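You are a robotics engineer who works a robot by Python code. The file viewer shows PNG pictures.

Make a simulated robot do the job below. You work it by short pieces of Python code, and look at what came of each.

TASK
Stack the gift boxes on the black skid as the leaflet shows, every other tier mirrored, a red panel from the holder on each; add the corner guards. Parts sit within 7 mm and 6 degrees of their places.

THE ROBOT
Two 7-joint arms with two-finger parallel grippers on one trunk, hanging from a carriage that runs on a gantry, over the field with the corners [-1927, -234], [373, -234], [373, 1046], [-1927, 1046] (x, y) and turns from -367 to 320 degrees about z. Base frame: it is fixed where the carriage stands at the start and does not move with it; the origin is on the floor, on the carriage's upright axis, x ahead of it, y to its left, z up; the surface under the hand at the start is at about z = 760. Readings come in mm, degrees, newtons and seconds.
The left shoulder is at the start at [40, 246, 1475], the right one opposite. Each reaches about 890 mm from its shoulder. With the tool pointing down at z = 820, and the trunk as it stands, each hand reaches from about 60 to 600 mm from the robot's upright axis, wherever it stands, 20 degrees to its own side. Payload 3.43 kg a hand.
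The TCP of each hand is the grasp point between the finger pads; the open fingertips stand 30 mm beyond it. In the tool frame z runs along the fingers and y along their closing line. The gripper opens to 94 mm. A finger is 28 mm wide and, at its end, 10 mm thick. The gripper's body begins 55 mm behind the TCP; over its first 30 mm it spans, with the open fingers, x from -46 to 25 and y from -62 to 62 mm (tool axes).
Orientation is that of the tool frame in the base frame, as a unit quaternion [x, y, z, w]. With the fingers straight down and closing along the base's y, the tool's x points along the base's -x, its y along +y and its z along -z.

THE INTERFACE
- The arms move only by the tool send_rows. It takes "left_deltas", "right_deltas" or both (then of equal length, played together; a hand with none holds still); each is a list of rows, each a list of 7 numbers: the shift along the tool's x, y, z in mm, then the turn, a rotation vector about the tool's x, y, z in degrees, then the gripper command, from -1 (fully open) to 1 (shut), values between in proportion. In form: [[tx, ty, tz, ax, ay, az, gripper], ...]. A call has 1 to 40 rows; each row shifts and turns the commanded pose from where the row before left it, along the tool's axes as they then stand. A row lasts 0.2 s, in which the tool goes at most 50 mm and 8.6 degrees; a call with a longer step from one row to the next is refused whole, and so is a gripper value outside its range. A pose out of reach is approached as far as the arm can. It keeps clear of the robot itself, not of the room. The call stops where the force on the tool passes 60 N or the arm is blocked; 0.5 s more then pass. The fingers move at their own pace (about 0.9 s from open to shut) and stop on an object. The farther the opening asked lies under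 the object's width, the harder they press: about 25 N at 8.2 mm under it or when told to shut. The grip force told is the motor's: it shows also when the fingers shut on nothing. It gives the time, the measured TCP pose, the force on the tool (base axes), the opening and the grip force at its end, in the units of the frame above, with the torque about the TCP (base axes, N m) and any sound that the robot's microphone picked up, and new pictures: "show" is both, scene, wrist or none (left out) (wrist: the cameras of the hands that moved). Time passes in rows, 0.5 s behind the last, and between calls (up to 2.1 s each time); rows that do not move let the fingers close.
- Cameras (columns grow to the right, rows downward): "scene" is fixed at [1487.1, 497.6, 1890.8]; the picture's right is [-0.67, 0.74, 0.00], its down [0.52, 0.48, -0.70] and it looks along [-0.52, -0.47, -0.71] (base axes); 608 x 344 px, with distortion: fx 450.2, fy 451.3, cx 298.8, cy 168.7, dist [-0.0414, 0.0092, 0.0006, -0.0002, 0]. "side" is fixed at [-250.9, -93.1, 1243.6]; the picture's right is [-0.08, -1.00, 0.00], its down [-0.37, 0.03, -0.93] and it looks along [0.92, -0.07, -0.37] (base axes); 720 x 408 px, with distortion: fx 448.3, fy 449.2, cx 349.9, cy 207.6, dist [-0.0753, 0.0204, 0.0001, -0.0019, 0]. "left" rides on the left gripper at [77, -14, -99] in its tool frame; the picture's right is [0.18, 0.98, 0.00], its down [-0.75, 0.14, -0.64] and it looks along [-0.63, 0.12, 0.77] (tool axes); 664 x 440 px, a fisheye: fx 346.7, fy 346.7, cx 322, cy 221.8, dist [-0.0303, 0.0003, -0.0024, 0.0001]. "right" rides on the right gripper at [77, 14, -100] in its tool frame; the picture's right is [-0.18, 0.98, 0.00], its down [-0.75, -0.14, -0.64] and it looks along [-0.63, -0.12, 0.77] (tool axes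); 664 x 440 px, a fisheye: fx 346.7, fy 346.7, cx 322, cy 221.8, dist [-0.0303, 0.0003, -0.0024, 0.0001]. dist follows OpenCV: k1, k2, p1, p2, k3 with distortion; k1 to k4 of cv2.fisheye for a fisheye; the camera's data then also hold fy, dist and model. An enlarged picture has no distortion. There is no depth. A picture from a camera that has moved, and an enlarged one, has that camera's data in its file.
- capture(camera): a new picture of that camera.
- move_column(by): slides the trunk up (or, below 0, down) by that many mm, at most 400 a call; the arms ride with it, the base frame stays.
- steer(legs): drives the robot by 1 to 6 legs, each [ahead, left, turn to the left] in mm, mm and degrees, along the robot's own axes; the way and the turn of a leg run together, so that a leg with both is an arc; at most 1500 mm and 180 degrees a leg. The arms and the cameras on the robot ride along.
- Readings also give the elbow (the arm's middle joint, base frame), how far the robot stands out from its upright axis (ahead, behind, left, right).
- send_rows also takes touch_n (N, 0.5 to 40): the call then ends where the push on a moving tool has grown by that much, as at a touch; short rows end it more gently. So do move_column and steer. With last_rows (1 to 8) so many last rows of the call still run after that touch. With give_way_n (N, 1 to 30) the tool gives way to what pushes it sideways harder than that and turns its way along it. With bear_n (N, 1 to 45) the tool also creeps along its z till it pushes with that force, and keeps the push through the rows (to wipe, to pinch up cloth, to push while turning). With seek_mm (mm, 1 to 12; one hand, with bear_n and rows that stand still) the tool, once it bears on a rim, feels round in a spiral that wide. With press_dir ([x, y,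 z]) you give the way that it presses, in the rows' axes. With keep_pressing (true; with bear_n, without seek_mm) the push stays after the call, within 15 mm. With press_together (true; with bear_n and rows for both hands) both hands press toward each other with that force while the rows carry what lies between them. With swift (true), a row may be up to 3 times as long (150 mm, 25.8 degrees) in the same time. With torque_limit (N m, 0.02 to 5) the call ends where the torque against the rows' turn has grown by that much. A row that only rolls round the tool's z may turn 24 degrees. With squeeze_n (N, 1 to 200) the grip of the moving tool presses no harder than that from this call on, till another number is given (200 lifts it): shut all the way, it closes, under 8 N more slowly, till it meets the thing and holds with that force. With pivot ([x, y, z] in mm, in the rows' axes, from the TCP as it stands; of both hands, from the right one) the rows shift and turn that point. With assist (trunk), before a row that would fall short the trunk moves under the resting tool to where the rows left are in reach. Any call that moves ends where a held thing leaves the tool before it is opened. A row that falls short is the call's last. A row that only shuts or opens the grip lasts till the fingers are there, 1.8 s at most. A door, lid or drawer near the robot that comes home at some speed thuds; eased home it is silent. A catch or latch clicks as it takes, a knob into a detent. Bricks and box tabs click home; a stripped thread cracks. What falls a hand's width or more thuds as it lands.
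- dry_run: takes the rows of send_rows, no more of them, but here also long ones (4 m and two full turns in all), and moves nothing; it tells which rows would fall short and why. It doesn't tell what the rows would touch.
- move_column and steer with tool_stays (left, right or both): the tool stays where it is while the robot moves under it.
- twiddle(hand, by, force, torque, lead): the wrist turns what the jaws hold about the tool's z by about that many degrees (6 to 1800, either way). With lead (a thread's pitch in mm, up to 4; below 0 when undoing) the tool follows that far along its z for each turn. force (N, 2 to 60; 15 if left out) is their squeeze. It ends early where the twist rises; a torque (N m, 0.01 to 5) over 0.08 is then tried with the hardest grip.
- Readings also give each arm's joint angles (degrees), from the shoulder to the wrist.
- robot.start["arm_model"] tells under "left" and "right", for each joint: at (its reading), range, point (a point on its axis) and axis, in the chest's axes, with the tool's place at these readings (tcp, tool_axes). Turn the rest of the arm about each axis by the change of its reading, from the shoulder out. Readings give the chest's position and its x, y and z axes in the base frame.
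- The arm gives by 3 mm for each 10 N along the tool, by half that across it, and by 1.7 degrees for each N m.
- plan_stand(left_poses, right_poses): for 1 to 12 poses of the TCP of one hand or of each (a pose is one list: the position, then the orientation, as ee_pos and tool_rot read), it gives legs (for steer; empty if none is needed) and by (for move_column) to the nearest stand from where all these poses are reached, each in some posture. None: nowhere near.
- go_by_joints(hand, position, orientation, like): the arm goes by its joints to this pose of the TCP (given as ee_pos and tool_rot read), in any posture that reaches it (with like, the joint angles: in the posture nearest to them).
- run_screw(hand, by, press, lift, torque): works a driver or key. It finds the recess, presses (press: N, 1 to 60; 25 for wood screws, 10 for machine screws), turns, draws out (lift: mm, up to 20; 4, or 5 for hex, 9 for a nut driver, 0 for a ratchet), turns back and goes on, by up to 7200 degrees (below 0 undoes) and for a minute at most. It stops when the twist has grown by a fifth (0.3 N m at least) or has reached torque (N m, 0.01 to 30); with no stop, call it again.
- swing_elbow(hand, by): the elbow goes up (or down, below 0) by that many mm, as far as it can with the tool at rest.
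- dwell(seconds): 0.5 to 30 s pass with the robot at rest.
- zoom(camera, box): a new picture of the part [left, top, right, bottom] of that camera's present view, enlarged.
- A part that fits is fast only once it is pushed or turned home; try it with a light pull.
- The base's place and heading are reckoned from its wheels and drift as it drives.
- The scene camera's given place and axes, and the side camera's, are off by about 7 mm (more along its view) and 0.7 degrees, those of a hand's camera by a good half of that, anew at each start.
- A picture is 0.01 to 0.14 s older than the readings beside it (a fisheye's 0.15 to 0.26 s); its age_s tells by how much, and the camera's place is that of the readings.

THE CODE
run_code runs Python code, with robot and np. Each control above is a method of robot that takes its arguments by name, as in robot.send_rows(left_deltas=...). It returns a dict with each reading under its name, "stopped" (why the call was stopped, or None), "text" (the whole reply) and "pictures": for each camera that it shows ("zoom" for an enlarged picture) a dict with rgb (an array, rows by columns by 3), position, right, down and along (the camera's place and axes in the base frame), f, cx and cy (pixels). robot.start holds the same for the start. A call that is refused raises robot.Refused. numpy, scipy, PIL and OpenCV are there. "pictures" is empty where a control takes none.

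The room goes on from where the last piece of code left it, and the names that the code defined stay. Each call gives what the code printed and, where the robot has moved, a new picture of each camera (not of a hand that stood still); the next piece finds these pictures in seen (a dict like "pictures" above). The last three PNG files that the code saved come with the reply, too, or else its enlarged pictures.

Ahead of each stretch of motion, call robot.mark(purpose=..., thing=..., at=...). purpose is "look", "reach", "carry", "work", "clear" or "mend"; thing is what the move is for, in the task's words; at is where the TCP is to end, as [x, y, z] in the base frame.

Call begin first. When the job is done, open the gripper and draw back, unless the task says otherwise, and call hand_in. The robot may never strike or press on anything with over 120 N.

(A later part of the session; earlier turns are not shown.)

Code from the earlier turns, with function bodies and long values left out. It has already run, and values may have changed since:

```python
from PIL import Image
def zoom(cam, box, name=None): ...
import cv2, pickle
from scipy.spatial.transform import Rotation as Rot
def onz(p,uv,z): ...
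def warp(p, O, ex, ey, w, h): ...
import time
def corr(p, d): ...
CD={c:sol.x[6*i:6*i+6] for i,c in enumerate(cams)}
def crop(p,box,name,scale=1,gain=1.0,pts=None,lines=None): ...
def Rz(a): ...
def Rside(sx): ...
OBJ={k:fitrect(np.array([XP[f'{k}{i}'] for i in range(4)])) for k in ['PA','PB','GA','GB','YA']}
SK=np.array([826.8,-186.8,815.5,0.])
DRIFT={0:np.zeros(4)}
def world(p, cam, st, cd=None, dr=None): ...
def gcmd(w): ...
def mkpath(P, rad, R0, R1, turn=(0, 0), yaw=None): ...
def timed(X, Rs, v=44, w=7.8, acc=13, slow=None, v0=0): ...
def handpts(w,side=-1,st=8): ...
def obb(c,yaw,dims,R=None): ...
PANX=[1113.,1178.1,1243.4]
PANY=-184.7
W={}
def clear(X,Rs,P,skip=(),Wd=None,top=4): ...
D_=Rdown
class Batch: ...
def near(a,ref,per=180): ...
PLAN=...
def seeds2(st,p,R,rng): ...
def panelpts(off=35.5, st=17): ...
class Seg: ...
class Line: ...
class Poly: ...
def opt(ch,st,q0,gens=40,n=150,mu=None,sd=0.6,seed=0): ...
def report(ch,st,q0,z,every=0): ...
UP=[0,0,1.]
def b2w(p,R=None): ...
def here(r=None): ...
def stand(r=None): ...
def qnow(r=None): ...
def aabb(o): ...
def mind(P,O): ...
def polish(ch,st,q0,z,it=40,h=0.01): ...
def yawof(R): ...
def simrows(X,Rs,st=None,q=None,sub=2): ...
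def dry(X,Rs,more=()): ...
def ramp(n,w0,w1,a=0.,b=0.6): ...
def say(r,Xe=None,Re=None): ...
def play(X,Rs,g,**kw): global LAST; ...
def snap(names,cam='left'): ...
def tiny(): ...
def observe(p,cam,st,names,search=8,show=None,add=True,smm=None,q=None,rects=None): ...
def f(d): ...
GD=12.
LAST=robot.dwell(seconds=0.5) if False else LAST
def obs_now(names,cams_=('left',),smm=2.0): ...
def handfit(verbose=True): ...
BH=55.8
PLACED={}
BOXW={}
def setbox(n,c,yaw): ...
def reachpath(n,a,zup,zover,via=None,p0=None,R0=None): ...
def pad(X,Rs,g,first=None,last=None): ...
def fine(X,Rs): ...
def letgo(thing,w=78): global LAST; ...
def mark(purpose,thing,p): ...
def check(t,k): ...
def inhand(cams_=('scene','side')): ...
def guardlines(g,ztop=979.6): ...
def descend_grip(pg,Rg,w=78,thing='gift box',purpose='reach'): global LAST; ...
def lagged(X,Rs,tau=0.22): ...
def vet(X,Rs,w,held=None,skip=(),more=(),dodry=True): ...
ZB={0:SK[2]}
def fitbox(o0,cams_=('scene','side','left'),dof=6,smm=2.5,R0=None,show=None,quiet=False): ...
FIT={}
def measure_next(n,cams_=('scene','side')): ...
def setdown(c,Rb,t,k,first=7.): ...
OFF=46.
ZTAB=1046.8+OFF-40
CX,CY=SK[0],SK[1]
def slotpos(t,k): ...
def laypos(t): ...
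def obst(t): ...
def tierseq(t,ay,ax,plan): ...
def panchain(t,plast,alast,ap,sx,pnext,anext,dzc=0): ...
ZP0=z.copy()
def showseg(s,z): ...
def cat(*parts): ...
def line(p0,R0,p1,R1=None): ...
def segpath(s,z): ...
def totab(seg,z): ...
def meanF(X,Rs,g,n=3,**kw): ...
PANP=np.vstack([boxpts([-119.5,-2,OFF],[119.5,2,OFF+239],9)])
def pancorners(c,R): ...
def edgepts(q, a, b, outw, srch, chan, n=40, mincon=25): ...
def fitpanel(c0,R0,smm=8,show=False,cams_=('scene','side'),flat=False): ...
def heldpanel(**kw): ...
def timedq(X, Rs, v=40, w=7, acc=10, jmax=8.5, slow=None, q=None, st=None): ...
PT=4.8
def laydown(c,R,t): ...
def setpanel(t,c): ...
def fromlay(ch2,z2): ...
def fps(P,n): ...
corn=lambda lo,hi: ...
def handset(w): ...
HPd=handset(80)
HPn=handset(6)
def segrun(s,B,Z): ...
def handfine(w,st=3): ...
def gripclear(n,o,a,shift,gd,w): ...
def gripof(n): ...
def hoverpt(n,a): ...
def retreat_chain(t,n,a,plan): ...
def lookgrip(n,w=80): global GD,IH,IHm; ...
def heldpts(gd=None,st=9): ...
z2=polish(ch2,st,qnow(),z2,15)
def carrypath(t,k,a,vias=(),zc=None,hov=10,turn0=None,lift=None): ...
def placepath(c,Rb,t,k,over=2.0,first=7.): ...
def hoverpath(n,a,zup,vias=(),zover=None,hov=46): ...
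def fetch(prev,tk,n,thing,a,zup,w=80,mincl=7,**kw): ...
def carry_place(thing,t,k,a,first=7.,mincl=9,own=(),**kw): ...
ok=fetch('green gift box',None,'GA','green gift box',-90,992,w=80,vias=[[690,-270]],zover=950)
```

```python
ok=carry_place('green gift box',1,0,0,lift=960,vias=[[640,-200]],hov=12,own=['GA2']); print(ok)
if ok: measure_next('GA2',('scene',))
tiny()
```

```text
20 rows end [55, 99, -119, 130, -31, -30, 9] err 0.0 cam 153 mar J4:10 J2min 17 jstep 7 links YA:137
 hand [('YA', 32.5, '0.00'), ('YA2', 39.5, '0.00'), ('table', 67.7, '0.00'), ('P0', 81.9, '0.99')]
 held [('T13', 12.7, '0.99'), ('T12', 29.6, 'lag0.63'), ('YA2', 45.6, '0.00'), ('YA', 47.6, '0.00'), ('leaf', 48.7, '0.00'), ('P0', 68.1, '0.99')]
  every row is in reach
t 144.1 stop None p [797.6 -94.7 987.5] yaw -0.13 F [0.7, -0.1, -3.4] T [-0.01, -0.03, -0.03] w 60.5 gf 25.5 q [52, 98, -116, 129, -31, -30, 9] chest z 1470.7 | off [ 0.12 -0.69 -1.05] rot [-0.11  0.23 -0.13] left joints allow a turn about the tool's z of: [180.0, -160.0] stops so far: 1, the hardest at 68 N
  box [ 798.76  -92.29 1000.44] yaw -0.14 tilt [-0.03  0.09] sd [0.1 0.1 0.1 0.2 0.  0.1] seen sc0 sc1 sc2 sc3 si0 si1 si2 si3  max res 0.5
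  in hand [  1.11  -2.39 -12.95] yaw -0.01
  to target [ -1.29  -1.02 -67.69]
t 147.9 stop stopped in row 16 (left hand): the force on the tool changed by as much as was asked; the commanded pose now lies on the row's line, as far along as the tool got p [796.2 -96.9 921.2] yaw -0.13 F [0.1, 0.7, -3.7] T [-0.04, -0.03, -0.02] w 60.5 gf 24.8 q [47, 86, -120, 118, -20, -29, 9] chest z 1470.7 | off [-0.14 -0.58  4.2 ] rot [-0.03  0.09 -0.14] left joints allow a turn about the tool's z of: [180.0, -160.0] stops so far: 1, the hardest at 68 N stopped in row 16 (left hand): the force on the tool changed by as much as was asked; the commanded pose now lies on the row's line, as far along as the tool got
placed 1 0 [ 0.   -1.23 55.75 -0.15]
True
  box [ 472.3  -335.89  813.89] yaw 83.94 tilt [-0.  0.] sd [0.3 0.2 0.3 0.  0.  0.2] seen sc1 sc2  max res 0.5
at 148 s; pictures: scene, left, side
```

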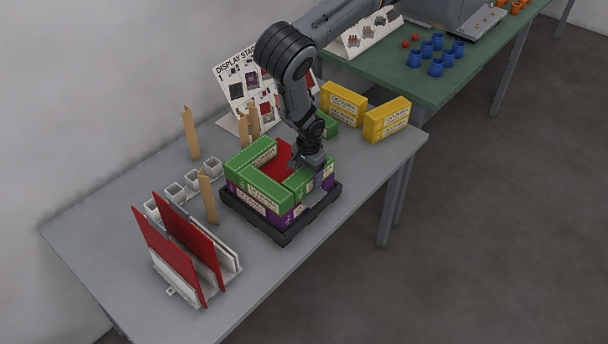

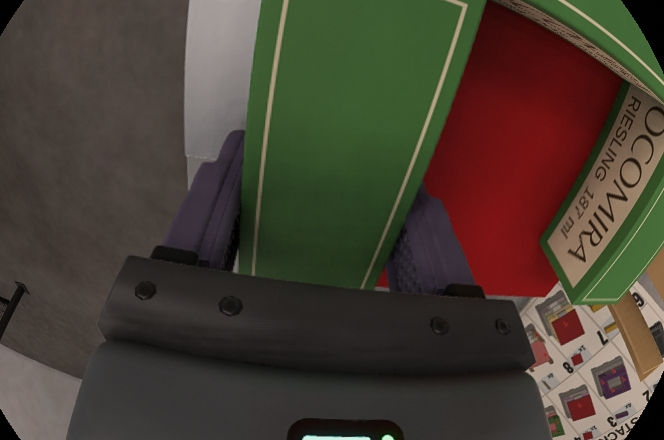

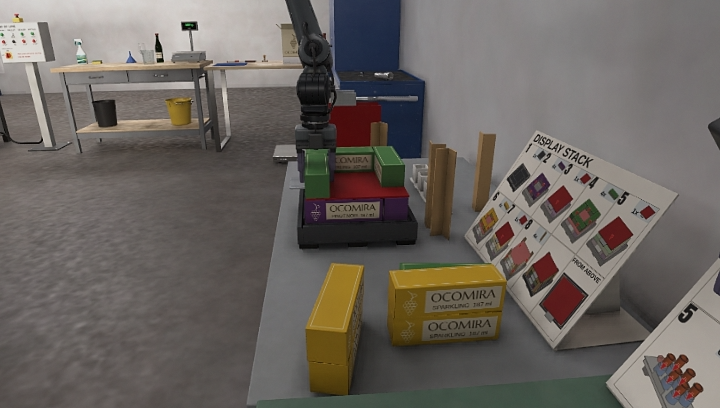

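```python
BIAS=np.array([0,-0.4,0])
ok=fetch('green gift box',None,'GA2','green gift box',-90,995,w=80,zover=945,hov=52)
if ok: X,Rs=carrypath(1,1,-90,lift=950,vias=[[600,-240]],hov=12); vet(X,Rs,60,heldpts())
tiny()
```

```text
21 rows end [59, 19, -113, 84, -54, -26, -36] err 0.0 cam 151 mar J4:13 J2min 19 jstep 7 links T10:120
 hand [('T10', 9.3, 'lag0.14'), ('P0', 14.4, '0.00'), ('T00', 21.3, '0.00'), ('YA', 24.5, '0.97')]
  every row is in reach
t 148.9 stop None p [796.2 -96.8 921.1] yaw -0.13 F [0.7, -0.7, 0.1] T [0.02, 0.0, 0.04] w 80.2 gf 0.1 q [47, 86, -120, 118, -20, -29, 9] chest z 1470.7 left joints allow a turn about the tool's z of: [180.0, -160.0] stops so far: 1, the hardest at 68 N
t 153.5 stop None p [ 472.7 -336.   864.6] yaw -95.69 F [0.8, 0.9, 1.0] T [-0.02, 0.0, -0.02] w 80.2 gf 0.1 q [58, 19, -112, 84, -54, -26, -36] chest z 1470.6 | off [ 0.44 -0.14 -1.28] rot [ 0.16 -0.01  0.37] left joints allow a turn about the tool's z of: [160.0, -360.0] stops so far: 1, the hardest at 68 N
  box [ 473.04 -338.25  813.81] yaw 83.84 tilt [ 0. -0.] sd [0.2 0.6 0.3 0.  0.  0.2] seen le0 le1 le2  max res 0.6
  hand cam - earlier [ 0.7 -2.4 -0.1] box in hand [ 2.3 -0.5 50.8]
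t 156.6 stop None p [ 472.8 -338.3  802.1] yaw -96.34 F [0.6, 0.0, 0.2] T [-0.01, -0.02, 0.03] w 80.2 gf 0.0 q [53, 14, -116, 70, -46, -22, -44] chest z 1470.8 | off [-0.2  -0.08  0.22] rot [ 0.   -0.   -0.18] left joints allow a turn about the tool's z of: [150.0, -360.0] stops so far: 1, the hardest at 68 N
t 157.8 stop None p [ 472.3 -339.   801. ] yaw -96.34 F [0.8, -0.6, 1.1] T [0.18, 0.04, 0.0] w 60.3 gf 24.9 q [53, 14, -116, 70, -46, -22, -44] chest z 1470.9 left joints allow a turn about the tool's z of: [150.0, -360.0] stops so far: 1, the hardest at 68 N
15 rows end [68, 76, -116, 125, -51, -29, -54] err 0.0 cam 156 mar J4:17 J2min 13 jstep 9 links YA:89
 hand [('table', 11.6, '0.00'), ('YA', 17.9, '0.00'), ('YA2', 32.3, '0.00'), ('T12', 32.8, '0.98')]
 held [('T10', 12.4, '0.98'), ('T12', 13.1, '0.98'), ('leaf', 26.0, '0.02'), ('YA2', 46.1, '0.00'), ('YA', 48.3, '0.02'), ('G3', 56.0, 'lag0.71')]
  every row is in reach
at 158 s; pictures: scene, left, side
```

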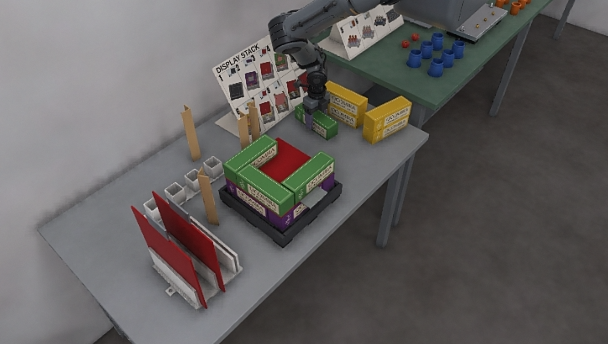

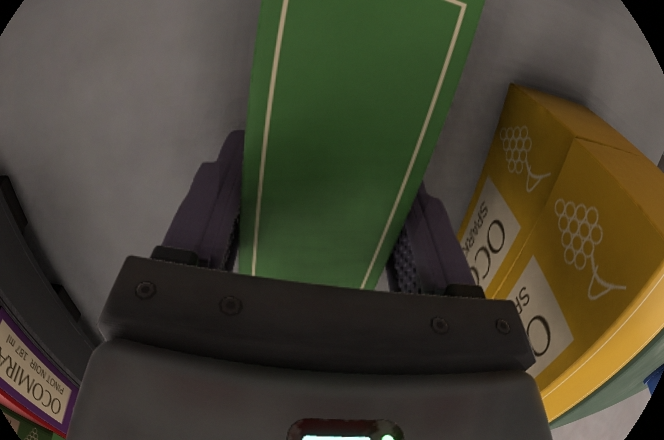

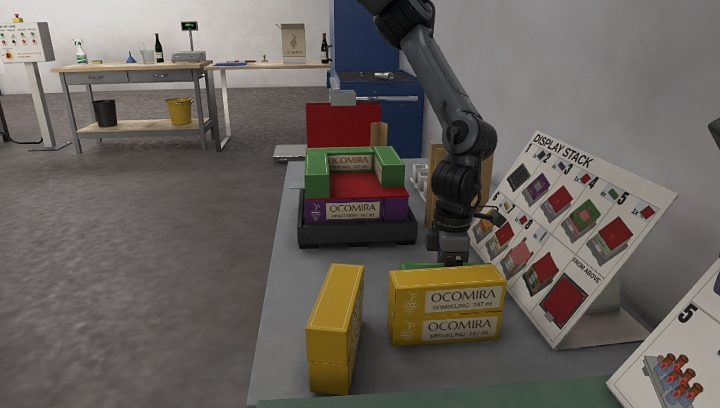

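```python
BIAS=np.array([0,-0.8,0])
ok=carry_place('green gift box',1,1,-90,lift=950,vias=[[600,-240]],hov=12); print(ok); tiny()
```

```text
15 rows end [68, 76, -116, 125, -51, -29, -54] err 0.0 cam 156 mar J4:17 J2min 13 jstep 9 links YA:89
 hand [('table', 11.6, '0.00'), ('YA', 17.9, '0.00'), ('YA2', 32.3, '0.00'), ('T12', 32.8, '0.98')]
 held [('T10', 12.4, '0.98'), ('T12', 13.1, '0.98'), ('leaf', 26.0, '0.02'), ('YA2', 46.1, '0.00'), ('YA', 48.3, '0.02'), ('G3', 56.0, 'lag0.71')]
  every row is in reach
t 161.1 stop None p [ 735.6 -215.1  990.1] yaw -90.01 F [0.0, -0.5, -3.0] T [0.01, -0.01, 0.01] w 60.3 gf 24.7 q [68, 77, -115, 125, -51, -30, -54] chest z 1469.3 | off [ 0.95 -0.41  1.55] rot [-0.16 -0.32 -0.01] left joints allow a turn about the tool's z of: [120.0, -220.0] stops so far: 1, the hardest at 68 N
  box [ 735.55 -211.42 1002.33] yaw -89.98 tilt [-0.09 -0.25] sd [0.1 0.1 0.1 0.  0.2 0.1] seen sc0 sc1 sc2 sc3 si0 si1 si2 si3  max res 1.0
  in hand [ -3.63  -0.05 -12.23] yaw 0.04
  to target [ -0.23  -3.26 -69.57]
t 165.2 stop stopped in row 17 (left hand): the force on the tool changed by as much as was asked; the commanded pose now lies on the row's line, as far along as the tool got p [ 734.7 -216.3  922.2] yaw -90.01 F [-0.6, 0.3, -3.6] T [-0.04, 0.04, -0.02] w 60.3 gf 25.2 q [60, 69, -118, 113, -39, -29, -60] chest z 1473.4 | off [-0.61  2.84  4.48] rot [0.15 0.15 0.03] left joints allow a turn about the tool's z of: [120.0, -240.0] stops so far: 1, the hardest at 68 N stopped in row 17 (left hand): the force on the tool changed by as much as was asked; the commanded pose now lies on the row's line, as far along as the tool got
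placed 1 1 [ 1.33  0.07 55.94  0.01]
True
at 165 s; pictures: scene, left, side
```

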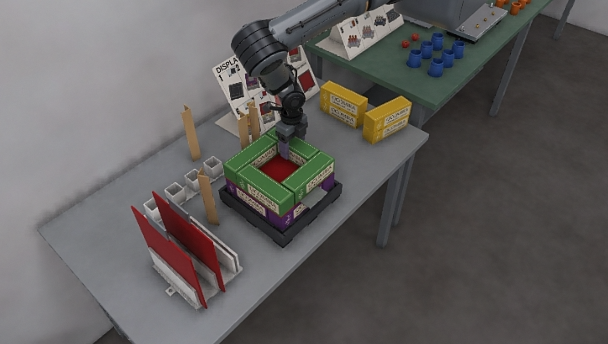

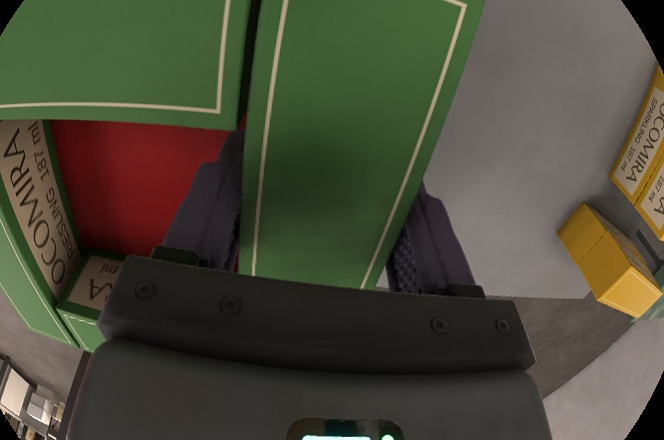

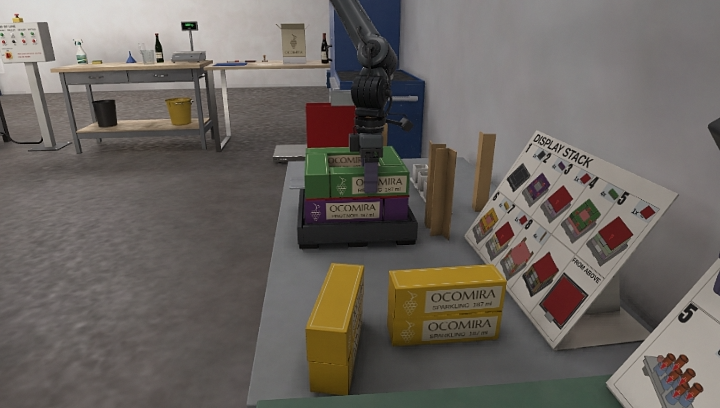

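```python
class PSeg(Seg):
    def run(s,B,Z):
        c=segrun(s,B,Z); Rs=s.path(Z)[1]; return c+(np.maximum(np.abs(Rs[:,:,2,0])-0.25,0)**2).sum(1)*200
PPc=panelpts(OFF,24)
def panchain(t,plast,alast,ap,sx,pnext,anext,dzc=0):
    x=PANX[t]; lay=laypos(t); O=obst(t); Oall=O+[obb([x,PANY,905],0,[8,239,280])]; zh=ZTAB+40; zl=ZTAB+88; Y=sum([W[k] for k in('YA','YB') if k in W],[])
    return [Seg(plast,D_(alast),UP,[x,PANY,zh],D_(ap),UP,HPd[::2],Oall,yaw=ap-alast,ns=26,need=(28,12,14),l0=30,l1=25),Line([x,PANY,zh],[x,PANY,ZTAB],D_(ap)),Line([x,PANY,ZTAB],[x,PANY,zl],D_(ap),dz=dzc),
        PSeg([x,PANY,zl],D_(ap),UP,lay+[0,0,30],Rside(sx),UP,np.vstack([PPc,HPn[::2]]),O,l0=25,l1=25,need=(32,8,24)),Line(lay+[0,0,30],lay,Rside(sx)),Line(lay,lay+[0,32,0],Rside(sx)),
        Seg(lay+[0,32,0],Rside(sx),[0,1,0],pnext,D_(anext),UP,HPd,O+[obb([827,-45,lay[2]],0,[80,40,8])]+Y,l0=15,l1=30,need=(28,8,14),ns=30)]
ZB[2]=ZB[1]+BH+5.2
p0,R0=here(); st=stand(); t0=time.time(); q1=simrows(np.array([p0,p0+[0,0,50]]),np.array([R0,R0]))[0]
PLAN[2]=[('YB',2),('YA',3),('YA2',1),('YB2',0)]; s=tierseq(2,-90,0,PLAN[2]); OPT={}
for dzc in(0,60):
    ch=panchain(1,p0+[0,0,50],-90,-90,1,s[0][0][0]-np.array([0,0,8]),OBJ['YB'][3]-180,dzc)+[Poly(s[0]+s[1]+s[2]+s[3],0.6)]
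    z=opt(ch,st,q1,gens=36,n=120,mu=np.r_[ZP0[:40],z2*0.5],sd=0.35); print(dzc,time.time()-t0); report(ch,st,q1,z); OPT[dzc]=(ch,z)
```

```text
0 61.06026077270508
Seg 56 end [28, 90, -56, 52, -66, 17, -127] err 0.1 cam 164.0 mar J4:17 J2min 75.0 L 573 ang 73 cl 35
Line 2 end [27, 85, -58, 47, -63, 17, -128] err 0.0 cam 175.0 mar J5:19 J2min 85.0 
Line 4 end [29, 94, -53, 56, -72, 16, -127] err 0.1 cam 175.0 mar J5:12 J2min 89.0 
PSeg 89 end [-55, 26, -11, 67, 68, 63, -19] err 0.2 cam 124.0 mar J1:8 J2min 26.0 L 625 ang 188 cl 29
Line 3 end [-48, 21, -8, 57, 66, 70, -17] err 0.1 cam 188.0 mar J1:18 J2min 21.0 
Line 3 end [-48, 17, -1, 53, 65, 79, -15] err 0.1 cam 184.0 mar J1:18 J2min 17.0 
Seg 98 end [40, 0, -106, 96, -81, -51, 83] err 0.4 cam 143.0 mar J5:3 J2min -0.0 L 542 ang 153 cl 18
Poly 336 end [-5, 112, -66, 130, -18, -16, 12] err 24.7 cam 144.0 mar J4:1 J2min -10.0 
60 119.71741485595703
Seg 42 end [53, 90, -82, 53, -66, 17, -126] err 0.0 cam 164.0 mar J5:18 J2min 75.0 L 507 ang 41 cl 42
Line 2 end [49, 86, -85, 49, -59, 21, -124] err 0.0 cam 174.0 mar J5:21 J2min 86.0 
Line 1 end [52, 89, -83, 52, -64, 18, -126] err 0.0 cam 174.0 mar J5:20 J2min 87.0 
PSeg 80 end [-47, 17, 2, 55, 40, 78, -38] err 0.3 cam 123.0 mar J1:12 J2min 17.0 L 668 ang 169 cl 33
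Line 4 end [-39, 15, 4, 43, 36, 84, -39] err 0.1 cam 177.0 mar J1:27 J2min 15.0 
Line 2 end [-39, 14, 8, 38, 34, 91, -40] err 0.0 cam 173.0 mar J6:24 J2min 14.0 
Seg 59 end [-7, 10, -73, 93, 22, -80, -55] err 0.0 cam 114.0 mar J1:14 J2min 10.0 L 545 ang 112 cl 22
Poly 773 end [-13, -20, 61, 122, 14, -98, -169] err 64.0 cam 98.0 mar J2:0 J2min -23.0
at 165 s; pictures: none, as the robot has not moved
```

```python
def tierseq3(plan,ay=-90,ax=0):
    seq=[]; left={'YA','YB','YA2','YB2'}
    for i,(n,k) in enumerate(plan):
        o=OBJ[n[:2]]; z=o[2]-12-(BH if n[-1]=='2' else 0); q=slotpos(2,k)+[0,0,44]; ap=ay if k%2 else ax; ak=near(o[3],-13 if n[:2]=='YB' else -88); left.discard(n)
        zh=q[2]+68 if i else q[2]+25; ym=(o[1]+q[1])/2; am=(ak+ap)/2
        seq.append(([([560,ym,1000],D_(ak))] if i else [])+[([o[0],o[1],z+60],D_(ak)),([o[0],o[1],z],D_(ak)),([o[0],o[1],z+(35 if n[-1]!='2' else 70)],D_(ak)),([590,ym,zh-15],D_(am)),([q[0],q[1],zh],D_(ap)),(q,D_(ap)),(q+[0,0,62],D_(ap))])
    return seq
rng=np.random.default_rng(5)
for plan in([('YB',2),('YA',3),('YA2',1),('YB2',0)],[('YB',0),('YB2',2),('YA',1),('YA2',3)],[('YA',1),('YB',0),('YB2',2),('YA2',3)]):
  print(plan)
  for zc in(1473,1510,1545,1570):
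    s=sum(tierseq3(plan),[]); n=60; stv=np.tile([st[0],st[1],st[2],zc],(n,1)); Q,ok=seeds2(stv,s[0][0],np.tile(s[0][1],(n,1,1)),rng); Q=Q[ok]
    if not len(Q): print(zc,'none'); continue
    B=Batch(stv[:len(Q)],Q); B.log=[]; c=Poly(s).run(B,None); i=np.argsort(c)[:3]; print('  ',zc,[(round(c[j]),Q[j].round(0).astype(int).tolist()) for j in i],'end',B.Q[i[0]].round(0))
```

```text
[('YB', 2), ('YA', 3), ('YA2', 1), ('YB2', 0)]
   1473 [(749, [42, -1, -108, 97, -80, -50, 85]), (824, [37, 1, -103, 96, -83, -54, 82]), (2341, [-3, 14, -77, 104, 15, -90, -44])] end [-64.  45.  46. 127. -81. -29.  -6.]
   1510 [(213, [39, 0, -110, 91, -71, -51, 74]), (222, [41, -1, -112, 91, -69, -49, 76]), (309, [13, 8, -78, 90, -73, -75, 44])] end [  51.  106. -111.  125.  -33.  -20.    3.]
   1545 [(126, [17, 9, -86, 86, -56, -69, 34]), (137, [30, 4, -103, 84, -62, -57, 56]), (156, [14, 10, -83, 86, -53, -71, 28])] end [-20. 101. -55. 120. -16. -19.   9.]
   1570 [(133, [11, 10, -83, 83, -39, -70, 14]), (139, [15, 9, -87, 82, -45, -68, 22]), (143, [16, 9, -88, 82, -46, -67, 25])] end [-46. 100. -32. 117. -13. -19.  10.]
[('YB', 0), ('YB2', 2), ('YA', 1), ('YA2', 3)]
   1473 [(293, [43, -1, -110, 97, -79, -49, 85]), (360, [36, 1, -102, 96, -84, -55, 81]), (1699, [0, 10, -87, 101, 57, -91, -77])] end [ 63.  98. -99. 111. -55.  -9. -83.]
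   1510 [(207, [13, 8, -78, 90, -72, -75, 43]), (241, [6, 9, -72, 92, -63, -80, 28]), (276, [0, 11, -69, 96, -42, -83, 4])] end [ 34.  94. -78. 107. -47.  -9. -83.]
   1545 [(124, [10, 11, -79, 88, -47, -74, 18]), (127, [14, 9, -83, 86, -54, -71, 29]), (129, [14, 9, -83, 86, -54, -71, 29])] end [ 17.  89. -65. 102. -43.  -9. -84.]
   1570 [(132, [14, 9, -86, 82, -44, -68, 21]), (142, [8, 11, -80, 84, -33, -72, 5]), (174, [22, 7, -95, 81, -51, -62, 37])] end [ 28.  86. -77.  98. -41. -10. -85.]
[('YA', 1), ('YB', 0), ('YB2', 2), ('YA2', 3)]
   1473 [(967, [59, 5, -108, 86, -67, -30, -12]), (975, [49, 8, -95, 84, -74, -39, -19]), (978, [62, 4, -113, 86, -64, -26, -9])] end [ 56.  98. -93. 111. -54.  -8. -82.]
   1510 [(233, [50, 6, -101, 78, -65, -36, -23]), (262, [37, 8, -82, 76, -71, -50, -35]), (270, [40, 8, -87, 77, -70, -46, -32])] end [ 44.  94. -87. 107. -48.  -9. -83.]
   1545 [(129, [46, 5, -102, 71, -59, -36, -30]), (129, [46, 5, -102, 71, -59, -36, -30]), (131, [47, 4, -103, 71, -59, -35, -29])] end [ 47.  89. -95. 102. -43.  -9. -84.]
   1570 [(138, [30, 6, -79, 65, -56, -52, -55]), (141, [28, 6, -75, 66, -55, -55, -59]), (149, [39, 5, -93, 65, -56, -42, -43])] end [ 11.  86. -59.  98. -42. -10. -86.]
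at 165 s; pictures: none, as the robot has not moved
```

```python
PLAN[2]=[('YA',1),('YB',0),('YB2',2),('YA2',3)]; s=sum(tierseq3(PLAN[2]),[]); t0=time.time()
ch=panchain(1,p0+[0,0,50],-90,-90,1,s[0][0],OBJ['YA'][3]-180,70)+[Poly(s,0.6)]
z=opt(ch,st,q1,gens=36,n=120,mu=np.r_[OPT[60][1][:40],z2],sd=np.r_[np.full(40,0.15),np.full(20,0.45)]); report(ch,st,q1,z); print(time.time()-t0)
z=polish(ch,st,q1,z,22); report(ch,st,q1,z); print(time.time()-t0); ZP1=z.copy()
showseg(ch[0],z[:20]); showseg(ch[3],z[20:40])
```

```text
Seg 40 end [57, 90, -86, 53, -66, 17, -126] err 0.0 cam 164.0 mar J5:17 J2min 75.0 L 491 ang 37 cl 33
Line 2 end [53, 86, -89, 49, -59, 21, -124] err 0.0 cam 174.0 mar J5:21 J2min 86.0 
Line 1 end [55, 88, -88, 51, -62, 19, -125] err 0.0 cam 174.0 mar J5:22 J2min 87.0 
PSeg 76 end [-46, 16, 6, 55, 28, 79, -47] err 0.3 cam 120.0 mar J1:12 J2min 16.0 L 633 ang 166 cl 31
Line 5 end [-38, 15, 6, 42, 25, 86, -49] err 0.1 cam 173.0 mar J1:28 J2min 15.0 
Line 2 end [-38, 15, 8, 35, 23, 92, -50] err 0.0 cam 169.0 mar J6:23 J2min 15.0 
Seg 70 end [43, 6, -95, 71, -61, -40, -34] err 0.1 cam 150.0 mar J1:18 J2min 6.0 L 614 ang 173 cl 21
Poly 76 end [33, 90, -80, 102, -43, -9, -84] err 0.2 cam 134.0 mar J5:9 J2min -6.0 
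53.4670512676239
Seg 40 end [57, 90, -86, 53, -66, 17, -126] err 0.0 cam 164.0 mar J5:17 J2min 75.0 L 491 ang 37 cl 33
Line 2 end [53, 86, -89, 49, -59, 21, -124] err 0.0 cam 174.0 mar J5:21 J2min 86.0 
Line 1 end [55, 88, -88, 51, -62, 19, -125] err 0.0 cam 174.0 mar J5:22 J2min 87.0 
PSeg 76 end [-46, 16, 6, 55, 28, 79, -47] err 0.3 cam 120.0 mar J1:12 J2min 16.0 L 633 ang 166 cl 31
Line 5 end [-38, 15, 6, 42, 25, 86, -49] err 0.1 cam 173.0 mar J1:28 J2min 15.0 
Line 2 end [-38, 15, 8, 35, 23, 92, -50] err 0.0 cam 169.0 mar J6:23 J2min 15.0 
Seg 70 end [43, 6, -95, 71, -61, -40, -34] err 0.1 cam 150.0 mar J1:18 J2min 6.0 L 614 ang 173 cl 21
Poly 76 end [33, 90, -80, 102, -43, -9, -84] err 0.2 cam 134.0 mar J5:9 J2min -6.0 
86.15361833572388
[[ 734.67 -216.29  972.2     0.      0.     -1.      0.     -1.      0.  ]
 [ 758.43 -213.95 1000.13   -0.02   -0.05   -1.      0.03   -1.      0.05]
 [ 811.27 -208.02 1013.71   -0.05   -0.16   -0.99    0.1    -0.98    0.15]
 [ 866.28 -200.02 1027.06   -0.07   -0.23   -0.97    0.15   -0.96    0.22]
 [ 914.72 -190.92 1045.91   -0.08   -0.26   -0.96    0.16   -0.96    0.25]
 [ 966.03 -181.06 1067.58   -0.08   -0.26   -0.96    0.15   -0.96    0.25]
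 [1026.63 -171.49 1088.75   -0.07   -0.25   -0.97    0.13   -0.96    0.24]
 [1087.73 -166.23 1104.99   -0.06   -0.22   -0.97    0.1    -0.97    0.21]
 [1137.03 -169.75 1111.73   -0.04   -0.14   -0.99    0.06   -0.99    0.14]
 [1167.63 -179.24 1107.27   -0.01   -0.05   -1.      0.02   -1.      0.05]
 [1178.1  -184.7  1092.8     0.      0.     -1.      0.     -1.      0.  ]]
[[1178.1  -184.7  1140.8     0.      0.     -1.      0.     -1.      0.  ]
 [1167.76 -152.22 1178.87   -0.04   -0.03   -1.      0.     -1.      0.03]
 [1138.99  -89.59 1215.17   -0.17   -0.1    -0.98    0.01   -1.      0.1 ]
 [1095.05  -47.48 1218.96   -0.39   -0.13   -0.91    0.03   -0.99    0.13]
 [1036.91  -40.36 1184.86   -0.65   -0.11   -0.75    0.04   -0.99    0.11]
 [ 963.26  -46.51 1132.82   -0.84   -0.05   -0.54    0.01   -1.      0.08]
 [ 878.46  -47.11 1081.31   -0.93    0.01   -0.37   -0.03   -1.      0.05]
 [ 809.95  -41.1  1038.48   -0.96   -0.11   -0.27    0.1    -0.99    0.05]
 [ 789.29  -31.92 1009.45   -0.81   -0.55   -0.21    0.54   -0.84    0.08]
 [ 809.9   -23.35  989.71   -0.32   -0.94   -0.08    0.94   -0.32    0.06]
 [ 827.08  -19.57  965.15   -0.     -1.     -0.      1.     -0.      0.  ]]
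at 165 s; pictures: none, as the robot has not moved
```

```python
def totab(seg,z):
    p0,R0=here(); X,Rs=cat(line(p0,R0,seg.p0,seg.R0),segpath(seg,z)); return timedq(X,Rs,v=44,w=7.8,acc=13,jmax=10,slow=(45,24,25,16))
def looktab(x):
    pl=zoom('left',[230,20,430,240]); q=world(pl,'left',1)
    tab=[np.array([[x+s*2.5,PANY-40,1046.8],[x+s*2.5,PANY+40,1046.8]]) for s in(1,-1)]+[np.array([[x-2.5,PANY+s*40,1046.8],[x+2.5,PANY+s*40,1046.8]]) for s in(1,-1)]
    a=crop(q,[0,0,664,664],None,1,1.4,lines=tab); p0=here()[0]
    pz=corr(zoom('side',[320,60,370,115]),CD['side']); s_=0.15
    im,_=warp(pz,[x-15,-130,1105],[0,-s_,0],[0,0,-s_],733,664); im=np.clip(im*1.8,0,255).astype(np.uint8)
    for yy in(PANY-14,PANY+14): u=int((-130-yy)/s_); cv2.line(im,(u,0),(u,664),(0,255,255),1)
    v=int((1105-(p0[2]-30))/s_); cv2.line(im,(0,v),(733,v),(0,255,255),1); Image.fromarray(np.hstack([a,im])).save('z1.png'); return q
X,Rs=totab(ch[0],z[:20]); ok,a,b=vet(X,Rs,80,more=[(ch[1].p1,Rs[-1]),(ch[1].p1+[0,0,20],Rs[-1])])
if ok and min(a.values())>7:
    letgo('green gift box',80); X,Rs=totab(ch[0],z[:20]); mark('reach','red panel',[PANX[1],PANY,ZTAB]); r=play(X,Rs,ramp(len(X)-1,80,30,0.4,0.8))
    for k in range(4): check(1,k)
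    qt=looktab(PANX[1])
```

```text
20 rows end [57, 90, -86, 53, -66, 17, -126] err 0.0 cam 164 mar J5:17 J2min 69 jstep 10 links T11:121
 hand [('T11', 10.5, '0.00'), ('P0', 15.5, '0.00'), ('T12', 18.5, '0.00'), ('pan2', 20.3, '0.99')]
  every row is in reach
t 165.9 stop None p [ 734.6 -216.3  922.2] yaw -90.01 F [0.5, 0.0, 0.0] T [-0.02, 0.01, 0.01] w 80.2 gf 0.0 q [60, 69, -118, 113, -39, -29, -60] chest z 1473.5 left joints allow a turn about the tool's z of: [120.0, -240.0] stops so far: 1, the hardest at 68 N
t 170.5 stop None p [1179.7 -186.  1091.3] yaw -90.01 F [0.4, 0.0, 0.0] T [0.01, -0.02, 0.03] w 30.0 gf 0.0 q [55, 89, -84, 52, -66, 18, -127] chest z 1472.9 | off [ 1.57 -1.28 -1.5 ] rot [-0.24  0.24 -0.01] left joints allow a turn about the tool's z of: [40.0, -300.0] stops so far: 1, the hardest at 68 N
placed 1 0 [-0.05 -1.19 55.74 -0.15]
placed 1 1 [ 1.3   0.04 55.92 -0.01]
placed 1 2 [ 0.94 -0.47 55.75  0.23]
placed 1 3 [ 0.57 -1.26 55.8  -0.15]
at 171 s; pictures: scene, left, side, z1.png
```

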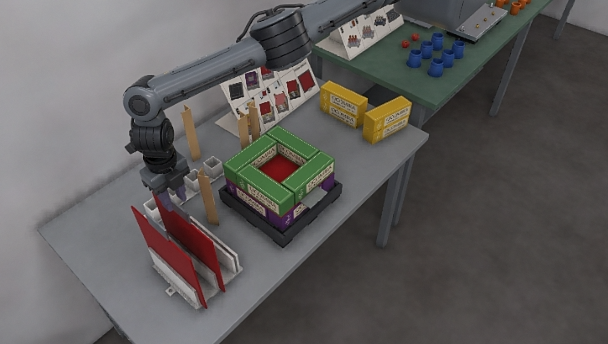

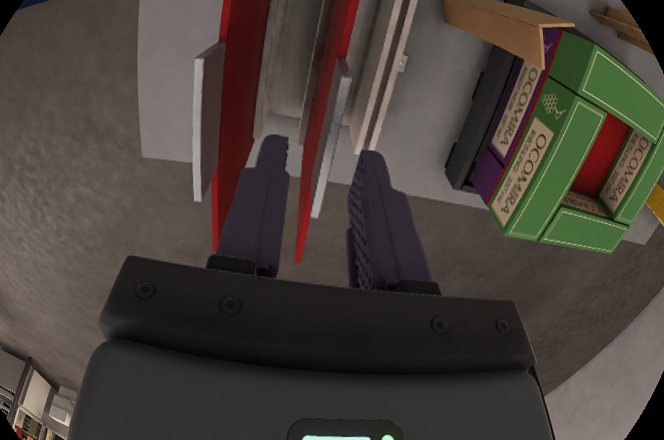

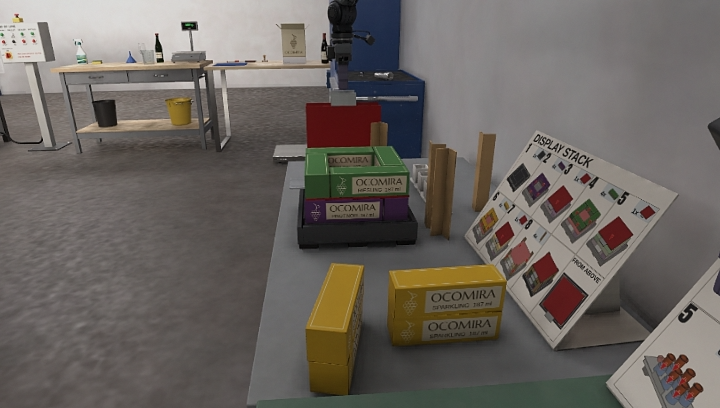

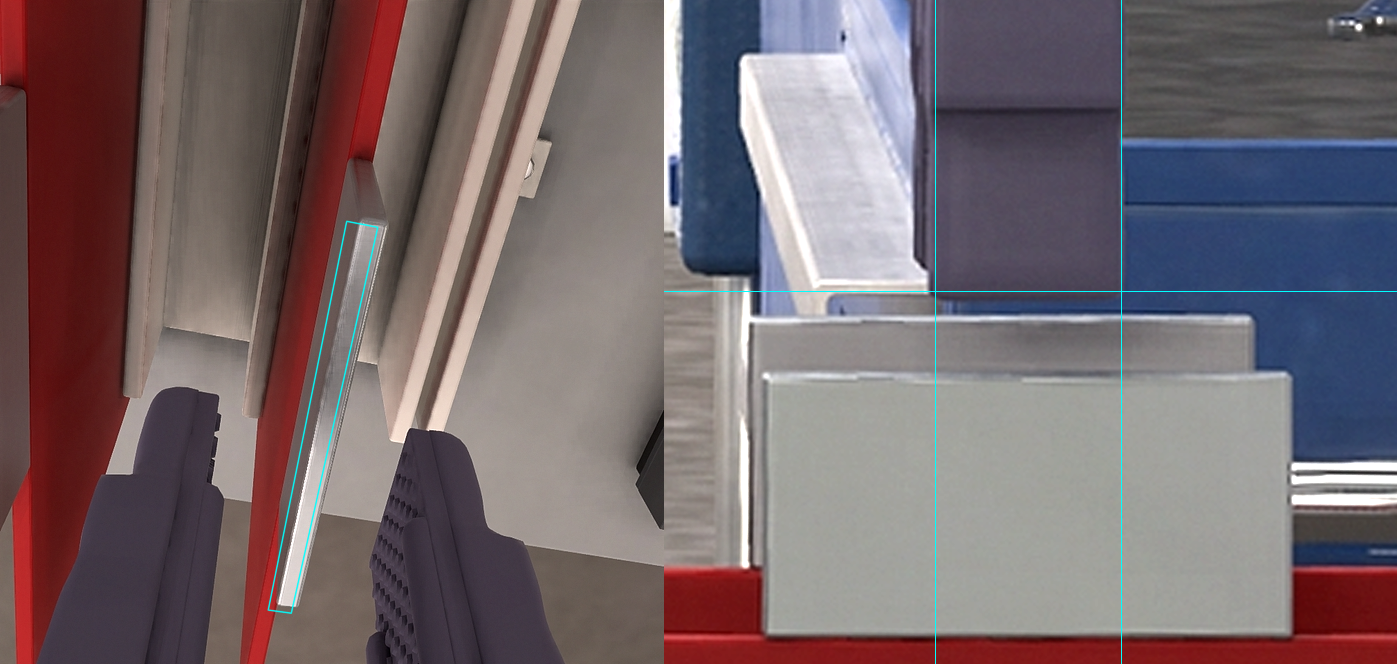

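```python
p0,R0=here(); P=onz(qt,[[372,221],[287,608]],1046.8); print(P,p0)
pg=np.array([P[:,0].mean(),p0[1],p0[2]-37.6]); ok=descend_grip(pg,D_(-90),30)
if ok and 4<LAST['left_width']<6:
    mark('carry','red panel',laypos(1)); LAST=robot.move_column(by=70); say(LAST); print(LAST['right_ee_pos'])
    del W['pan1']; st=stand(); p0,R0=here()
    ch3=[Line(p0,[p0[0],p0[1],ZTAB+88],R0),PSeg([p0[0],p0[1],ZTAB+88],D_(-90),UP,laypos(1)+[0,0,30],Rside(1),UP,np.vstack([PPc,HPn[::2]]),obst(1),l0=25,l1=25,need=(32,8,24))]+ch[4:]
    z3=polish(ch3,st,qnow(),z[20:],10); report(ch3,st,qnow(),z3)
    full=cat(line(p0,R0,ch3[1].p0,ch3[1].R0),segpath(ch3[1],z3[:20])); X,Rs=timedq(*full,v=42,w=7.3,acc=10,jmax=10,slow=(18,14,20,14))
    ok,a,b=vet(X,Rs,5,PANP,skip=['holder'],more=[(laypos(1),Rside(1)),(laypos(1)+[0,34,0],Rside(1))])
tiny()
```

```text
[[1176.61 -225.4  1046.8 ]
 [1176.62 -145.84 1046.8 ]] [1179.67 -185.98 1091.3 ]
t 172.5 stop None p [1175.7 -187.4 1055.2] yaw -89.93 F [0.7, 0.0, 0.0] T [-0.05, 0.02, 0.02] w 30.0 gf 0.0 q [50, 87, -86, 51, -60, 20, -123] chest z 1472.9 | off [-0.94 -1.4   1.5 ] rot [-0.   -0.16  0.07] left joints allow a turn about the tool's z of: [50.0, -300.0] stops so far: 1, the hardest at 68 N
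t 173.2 stop None p [1175.6 -187.3 1055.2] yaw -89.93 F [0.3, 0.4, -0.1] T [0.02, 0.08, 0.01] w 4.5 gf 24.8 q [50, 87, -86, 51, -60, 20, -124] chest z 1472.9 left joints allow a turn about the tool's z of: [50.0, -300.0] stops so far: 1, the hardest at 68 N
t 174.6 stop None p [1176.2 -185.4 1124.2] yaw -89.93 F [-0.7, 1.1, -3.3] T [0.02, 0.01, -0.04] w 4.5 gf 25.0 q [53, 87, -89, 51, -59, 20, -123] chest z 1542.8 stops so far: 1, the hardest at 68 N
[-30.5, -431.5, 1145.1]
Line 1 end [55, 88, -88, 52, -62, 19, -124] err 0.0 cam 175.0 mar J5:22 J2min 88.0 
PSeg 76 end [-46, 16, 5, 55, 29, 79, -47] err 0.3 cam 120.0 mar J1:12 J2min 16.0 L 632 ang 166 cl 32
Line 5 end [-38, 15, 6, 42, 26, 86, -49] err 0.1 cam 174.0 mar J1:28 J2min 15.0 
Line 2 end [-38, 15, 8, 36, 24, 91, -49] err 0.0 cam 169.0 mar J6:24 J2min 15.0 
Seg 70 end [43, 6, -95, 71, -61, -40, -34] err 0.1 cam 150.0 mar J1:18 J2min 6.0 L 614 ang 173 cl 21
Poly 76 end [33, 90, -81, 103, -44, -9, -84] err 0.2 cam 135.0 mar J5:9 J2min -6.0 
37 rows end [-47, 16, 6, 55, 26, 79, -49] err 0.1 cam 119 mar J1:12 J2min 16 jstep 10 links T13:103
 hand [('T10', 26.5, '0.99'), ('T13', 56.0, '0.71'), ('P0', 67.4, '0.99'), ('pan2', 70.4, '0.00')]
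 held [('T13', 22.9, 'lag0.24'), ('T10', 29.4, 'lag0.27'), ('T11', 29.5, '0.86'), ('T12', 30.4, '0.99'), ('G1', 33.5, 'lag0.20'), ('G2', 37.9, 'lag0.73')]
  every row is in reach
at 175 s; pictures: scene, right, left, side
```

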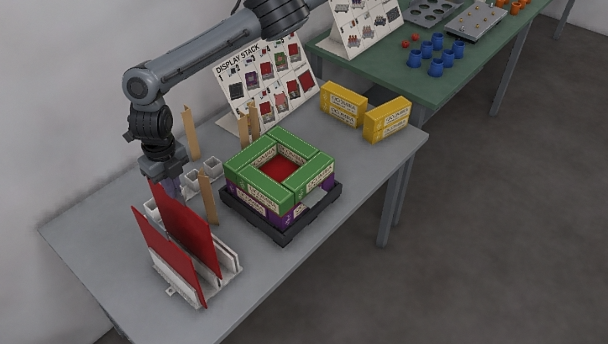

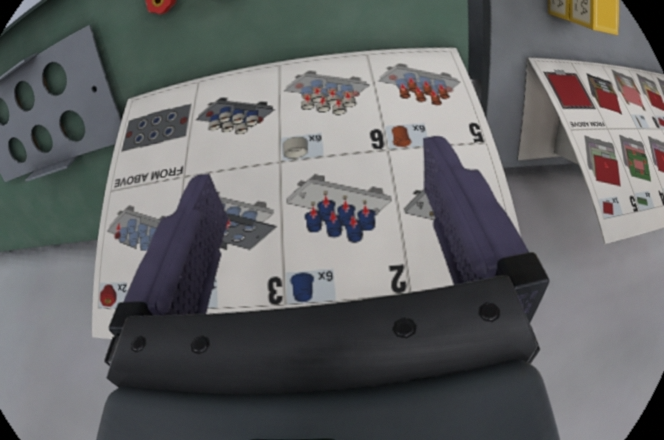

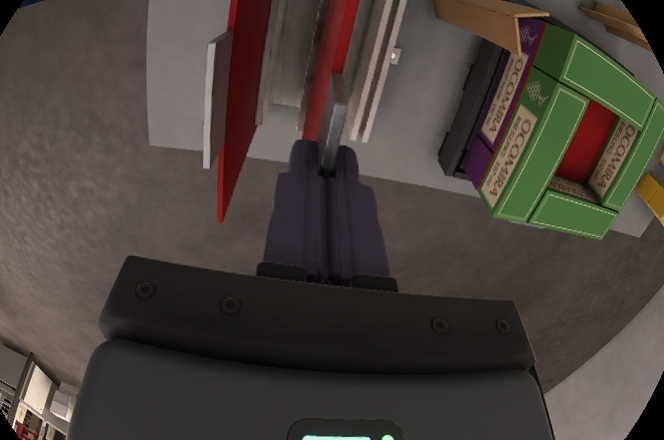

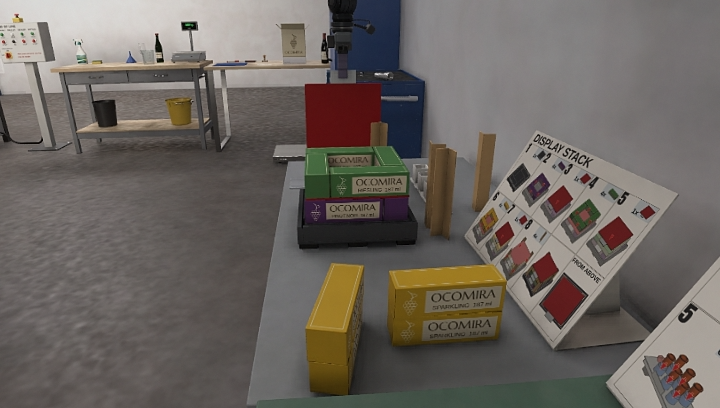

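```python
F=lagged(X,Rs); Q=np.einsum('nij,mj->nmi',F[1],PANP)+F[0][:,None]; low=Q[...,2].min(1); i=np.argmax(low>847); sp=np.ptp(Q[:i+1][Q[:i+1,:,2]<846][:,0]); print('leaving slot: x spread',sp)
cl=clear(F[0][i+3:],F[1][i+3:],PANP,top=1,skip=[k for k in W if k!='holder']); print(cl)
if sp<5.3:
    r=play(X,Rs,1.0)
    if not r['stopped']: c,R=heldpanel(show=True); print('to target',np.r_[CX,CY,laypos(1)[2]]-c)
```

```text
leaving slot: x spread 4.389574591308701
[('holder', (10.7, 0))]
t 183.1 stop None p [827.9 -20.4 963.5] yaw -0.17 F [0.5, 0.2, -2.9] T [0.46, 0.01, 0.0] w 4.5 gf 25.0 q [-46, 16, 6, 54, 27, 80, -48] chest z 1541.9 | off [ 0.83 -0.84 -1.65] rot [-0.08  0.   -0.17] left joints allow a turn about the tool's z of: [160.0, -280.0] stops so far: 1, the hardest at 68 N
  panel [ 829.98 -182.71  960.57] d [ 2.58  3.09 -3.17  0.58 -0.16 -0.1 ] sd [0.2 0.2 0.1 0.1 0.1 0.1] edges [('sc', 1.0), ('sc', 1.0), ('sc', 0.6), ('sc', 1.0), ('si', 1.0), ('si', 1.0), ('si', 0.6), ('si', 0.2)] res 3.0
  in hand [  2.57  -3.16 162.29] [ 0.58 -0.1   0.16]
to target [ -2.91  -2.36 -25.42]
at 183 s; pictures: scene, left, side, z1.png, z2.png
```

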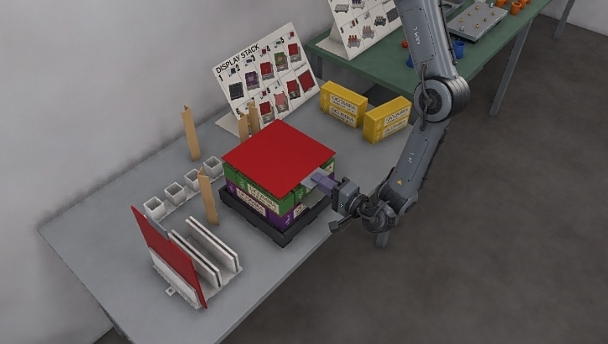

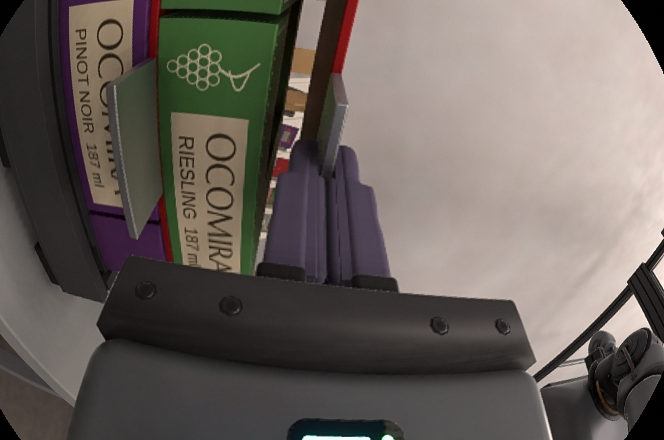

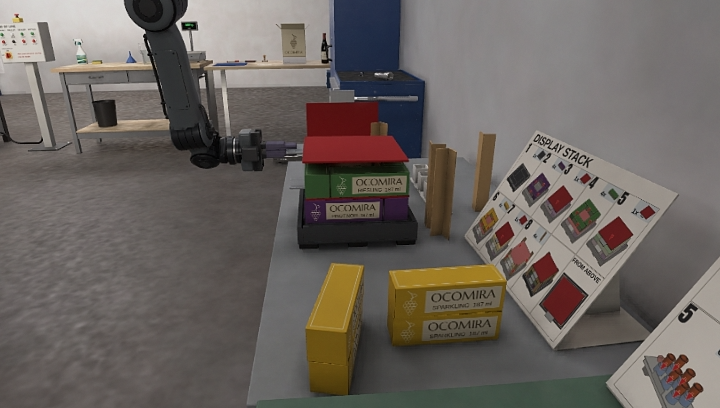

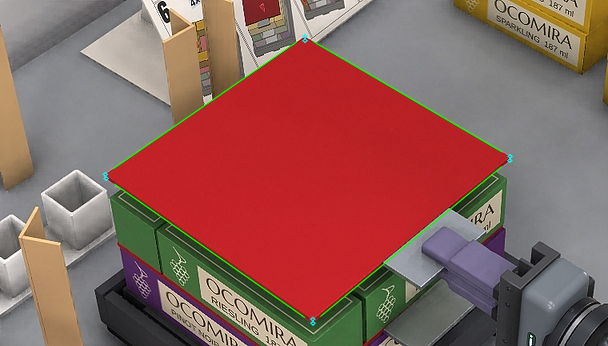

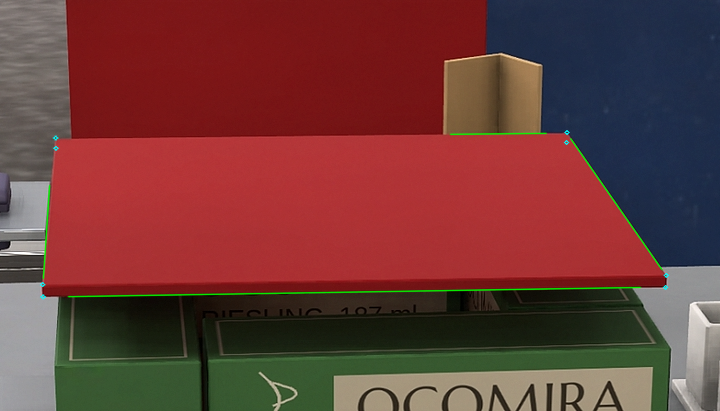

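```python
def laydown(c,R,t,bias=(-0.5,1.0,0),tilt=0.4):
    p0,R0=here(); tgt=np.array([CX,CY,ZB[t]+BH+PT/2]); dR=Rot.from_euler('x',tilt,degrees=True).as_matrix()@Rz(SK[3])@R.T
    p1=tgt+bias+dR@(p0-c)-[0,0,2.0]; h=p0[2]-p1[2]; X,Rs=mkpath([p0,p1+[0,0,h*0.6],p1],[(h*0.3,h*0.2)],R0,dR@R0,turn=(0,h*0.4)); X,Rs=timed(X,Rs,v=5,acc=4,slow=(0,5,7,2))
    r=play(X,Rs,1.0,touch_n=4); c,R=fitpanel(tgt,np.eye(3),smm=4); return c,R
c,R=laydown(c,R,1); setpanel(1,[CX,CY,ZB[2]-PT/2]); measure_next('YA')
def retreat_chain(t,n,a,tail):
    p0,R0=here(); ph,Rh=hoverpt(n,a); lay=laypos(t)
    O=obst(t)+[obb([827,-45,lay[2]-30],0,[80,40,68])]+sum([W[k] for k in('YA','YB') if k in W],[])
    return [Line(p0,p0+[0,32,0],R0),Seg(p0+[0,32,0],R0,[0,1,0],ph,Rh,UP,HPd,O,l0=15,l1=30,need=(28,8,14),ns=30),Poly(tail,0.6)]
st=stand(); ch2=retreat_chain(1,'YA',-88,s); z2b=polish(ch2,st,qnow(),z3[20:],25); report(ch2,st,qnow(),z2b); showseg(ch2[1],z2b)
X,Rs=fromlay(ch2,z2b); ok,a,b=vet(X,Rs,30); F=lagged(X,Rs); cl=clear(F[0][35:],F[1][35:],handpts(80)); print(cl); tiny()
```

```text
t 185.2 stop None p [824.4 -22.3 938.3] yaw 0.31 F [-0.9, 0.0, -2.6] T [0.3, 0.04, -0.06] w 4.5 gf 24.9 q [-39, 15, 6, 44, 25, 84, -49] chest z 1541.9 | off [ 0.66 -0.53  2.5 ] rot [-0.14  0.    0.22] left joints allow a turn about the tool's z of: [130.0, -250.0] stops so far: 1, the hardest at 68 N
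  panel [ 827.25 -184.84  935.45] d [0.17 0.23 0.3  0.03 0.02 0.15] sd [0.1 0.1 0.1 0.1 0.1 0.1] edges [('sc', 1.0), ('sc', 1.0), ('sc', 0.6), ('sc', 1.0), ('si', 1.0), ('si', 1.0), ('si', 0.7), ('si', 0.2)] res 3.5
  box [ 360.75 -297.75  869.71] yaw 91.57 tilt [-0.01  0.  ] sd [0.1 0.1 0.1 0.  0.  0.1] seen sc0 sc1 sc2 sc3 si0 si1 si2 si3  max res 1.4
Line 2 end [-39, 14, 8, 39, 24, 90, -50] err 0.0 cam 170.0 mar J6:25 J2min 14.0 
Seg 71 end [43, 6, -96, 71, -61, -40, -34] err 0.1 cam 150.0 mar J6:19 J2min 6.0 L 614 ang 163 cl 22
Poly 78 end [34, 90, -81, 103, -43, -9, -84] err 0.2 cam 135.0 mar J5:9 J2min -5.0 
[[ 824.41    9.69  938.3     0.01   -1.      0.01    1.      0.01   -0.  ]
 [ 799.98   28.3   946.07   -0.15   -0.99    0.01    0.99   -0.15    0.04]
 [ 742.72   28.66  961.26   -0.47   -0.88   -0.      0.87   -0.47    0.13]
 [ 676.19    6.71  972.     -0.72   -0.69   -0.05    0.67   -0.72    0.19]
 [ 612.82  -35.05  973.58   -0.85   -0.51   -0.13    0.48   -0.86    0.17]
 [ 553.86  -87.53  968.42   -0.9    -0.33   -0.28    0.32   -0.94    0.08]
 [ 499.95 -142.44  959.27   -0.86   -0.1    -0.51    0.18   -0.98   -0.1 ]
 [ 451.13 -195.92  948.85   -0.68    0.11   -0.72    0.11   -0.96   -0.25]
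 [ 407.53 -245.02  939.71   -0.41    0.17   -0.9     0.1    -0.97   -0.23]
 [ 374.12 -282.68  930.46   -0.13    0.07   -0.99    0.07   -0.99   -0.08]
 [ 360.75 -297.75  915.71    0.     -0.     -1.      0.03   -1.      0.  ]]
31 rows end [42, 6, -95, 71, -61, -41, -35] err 0.1 cam 149 mar J6:19 J2min 6 jstep 9 links P1:34
 hand [('P1', 9.2, 'lag0.09'), ('T10', 14.5, '0.00'), ('YA', 16.0, '0.99'), ('P0', 29.6, '0.00')]
  every row is in reach
[('P1', (11.6, 50)), ('T10', (16.3, 49)), ('YA', (20.4, 139)), ('T11', (33.9, 47))]
at 185 s; pictures: scene, left, side
```

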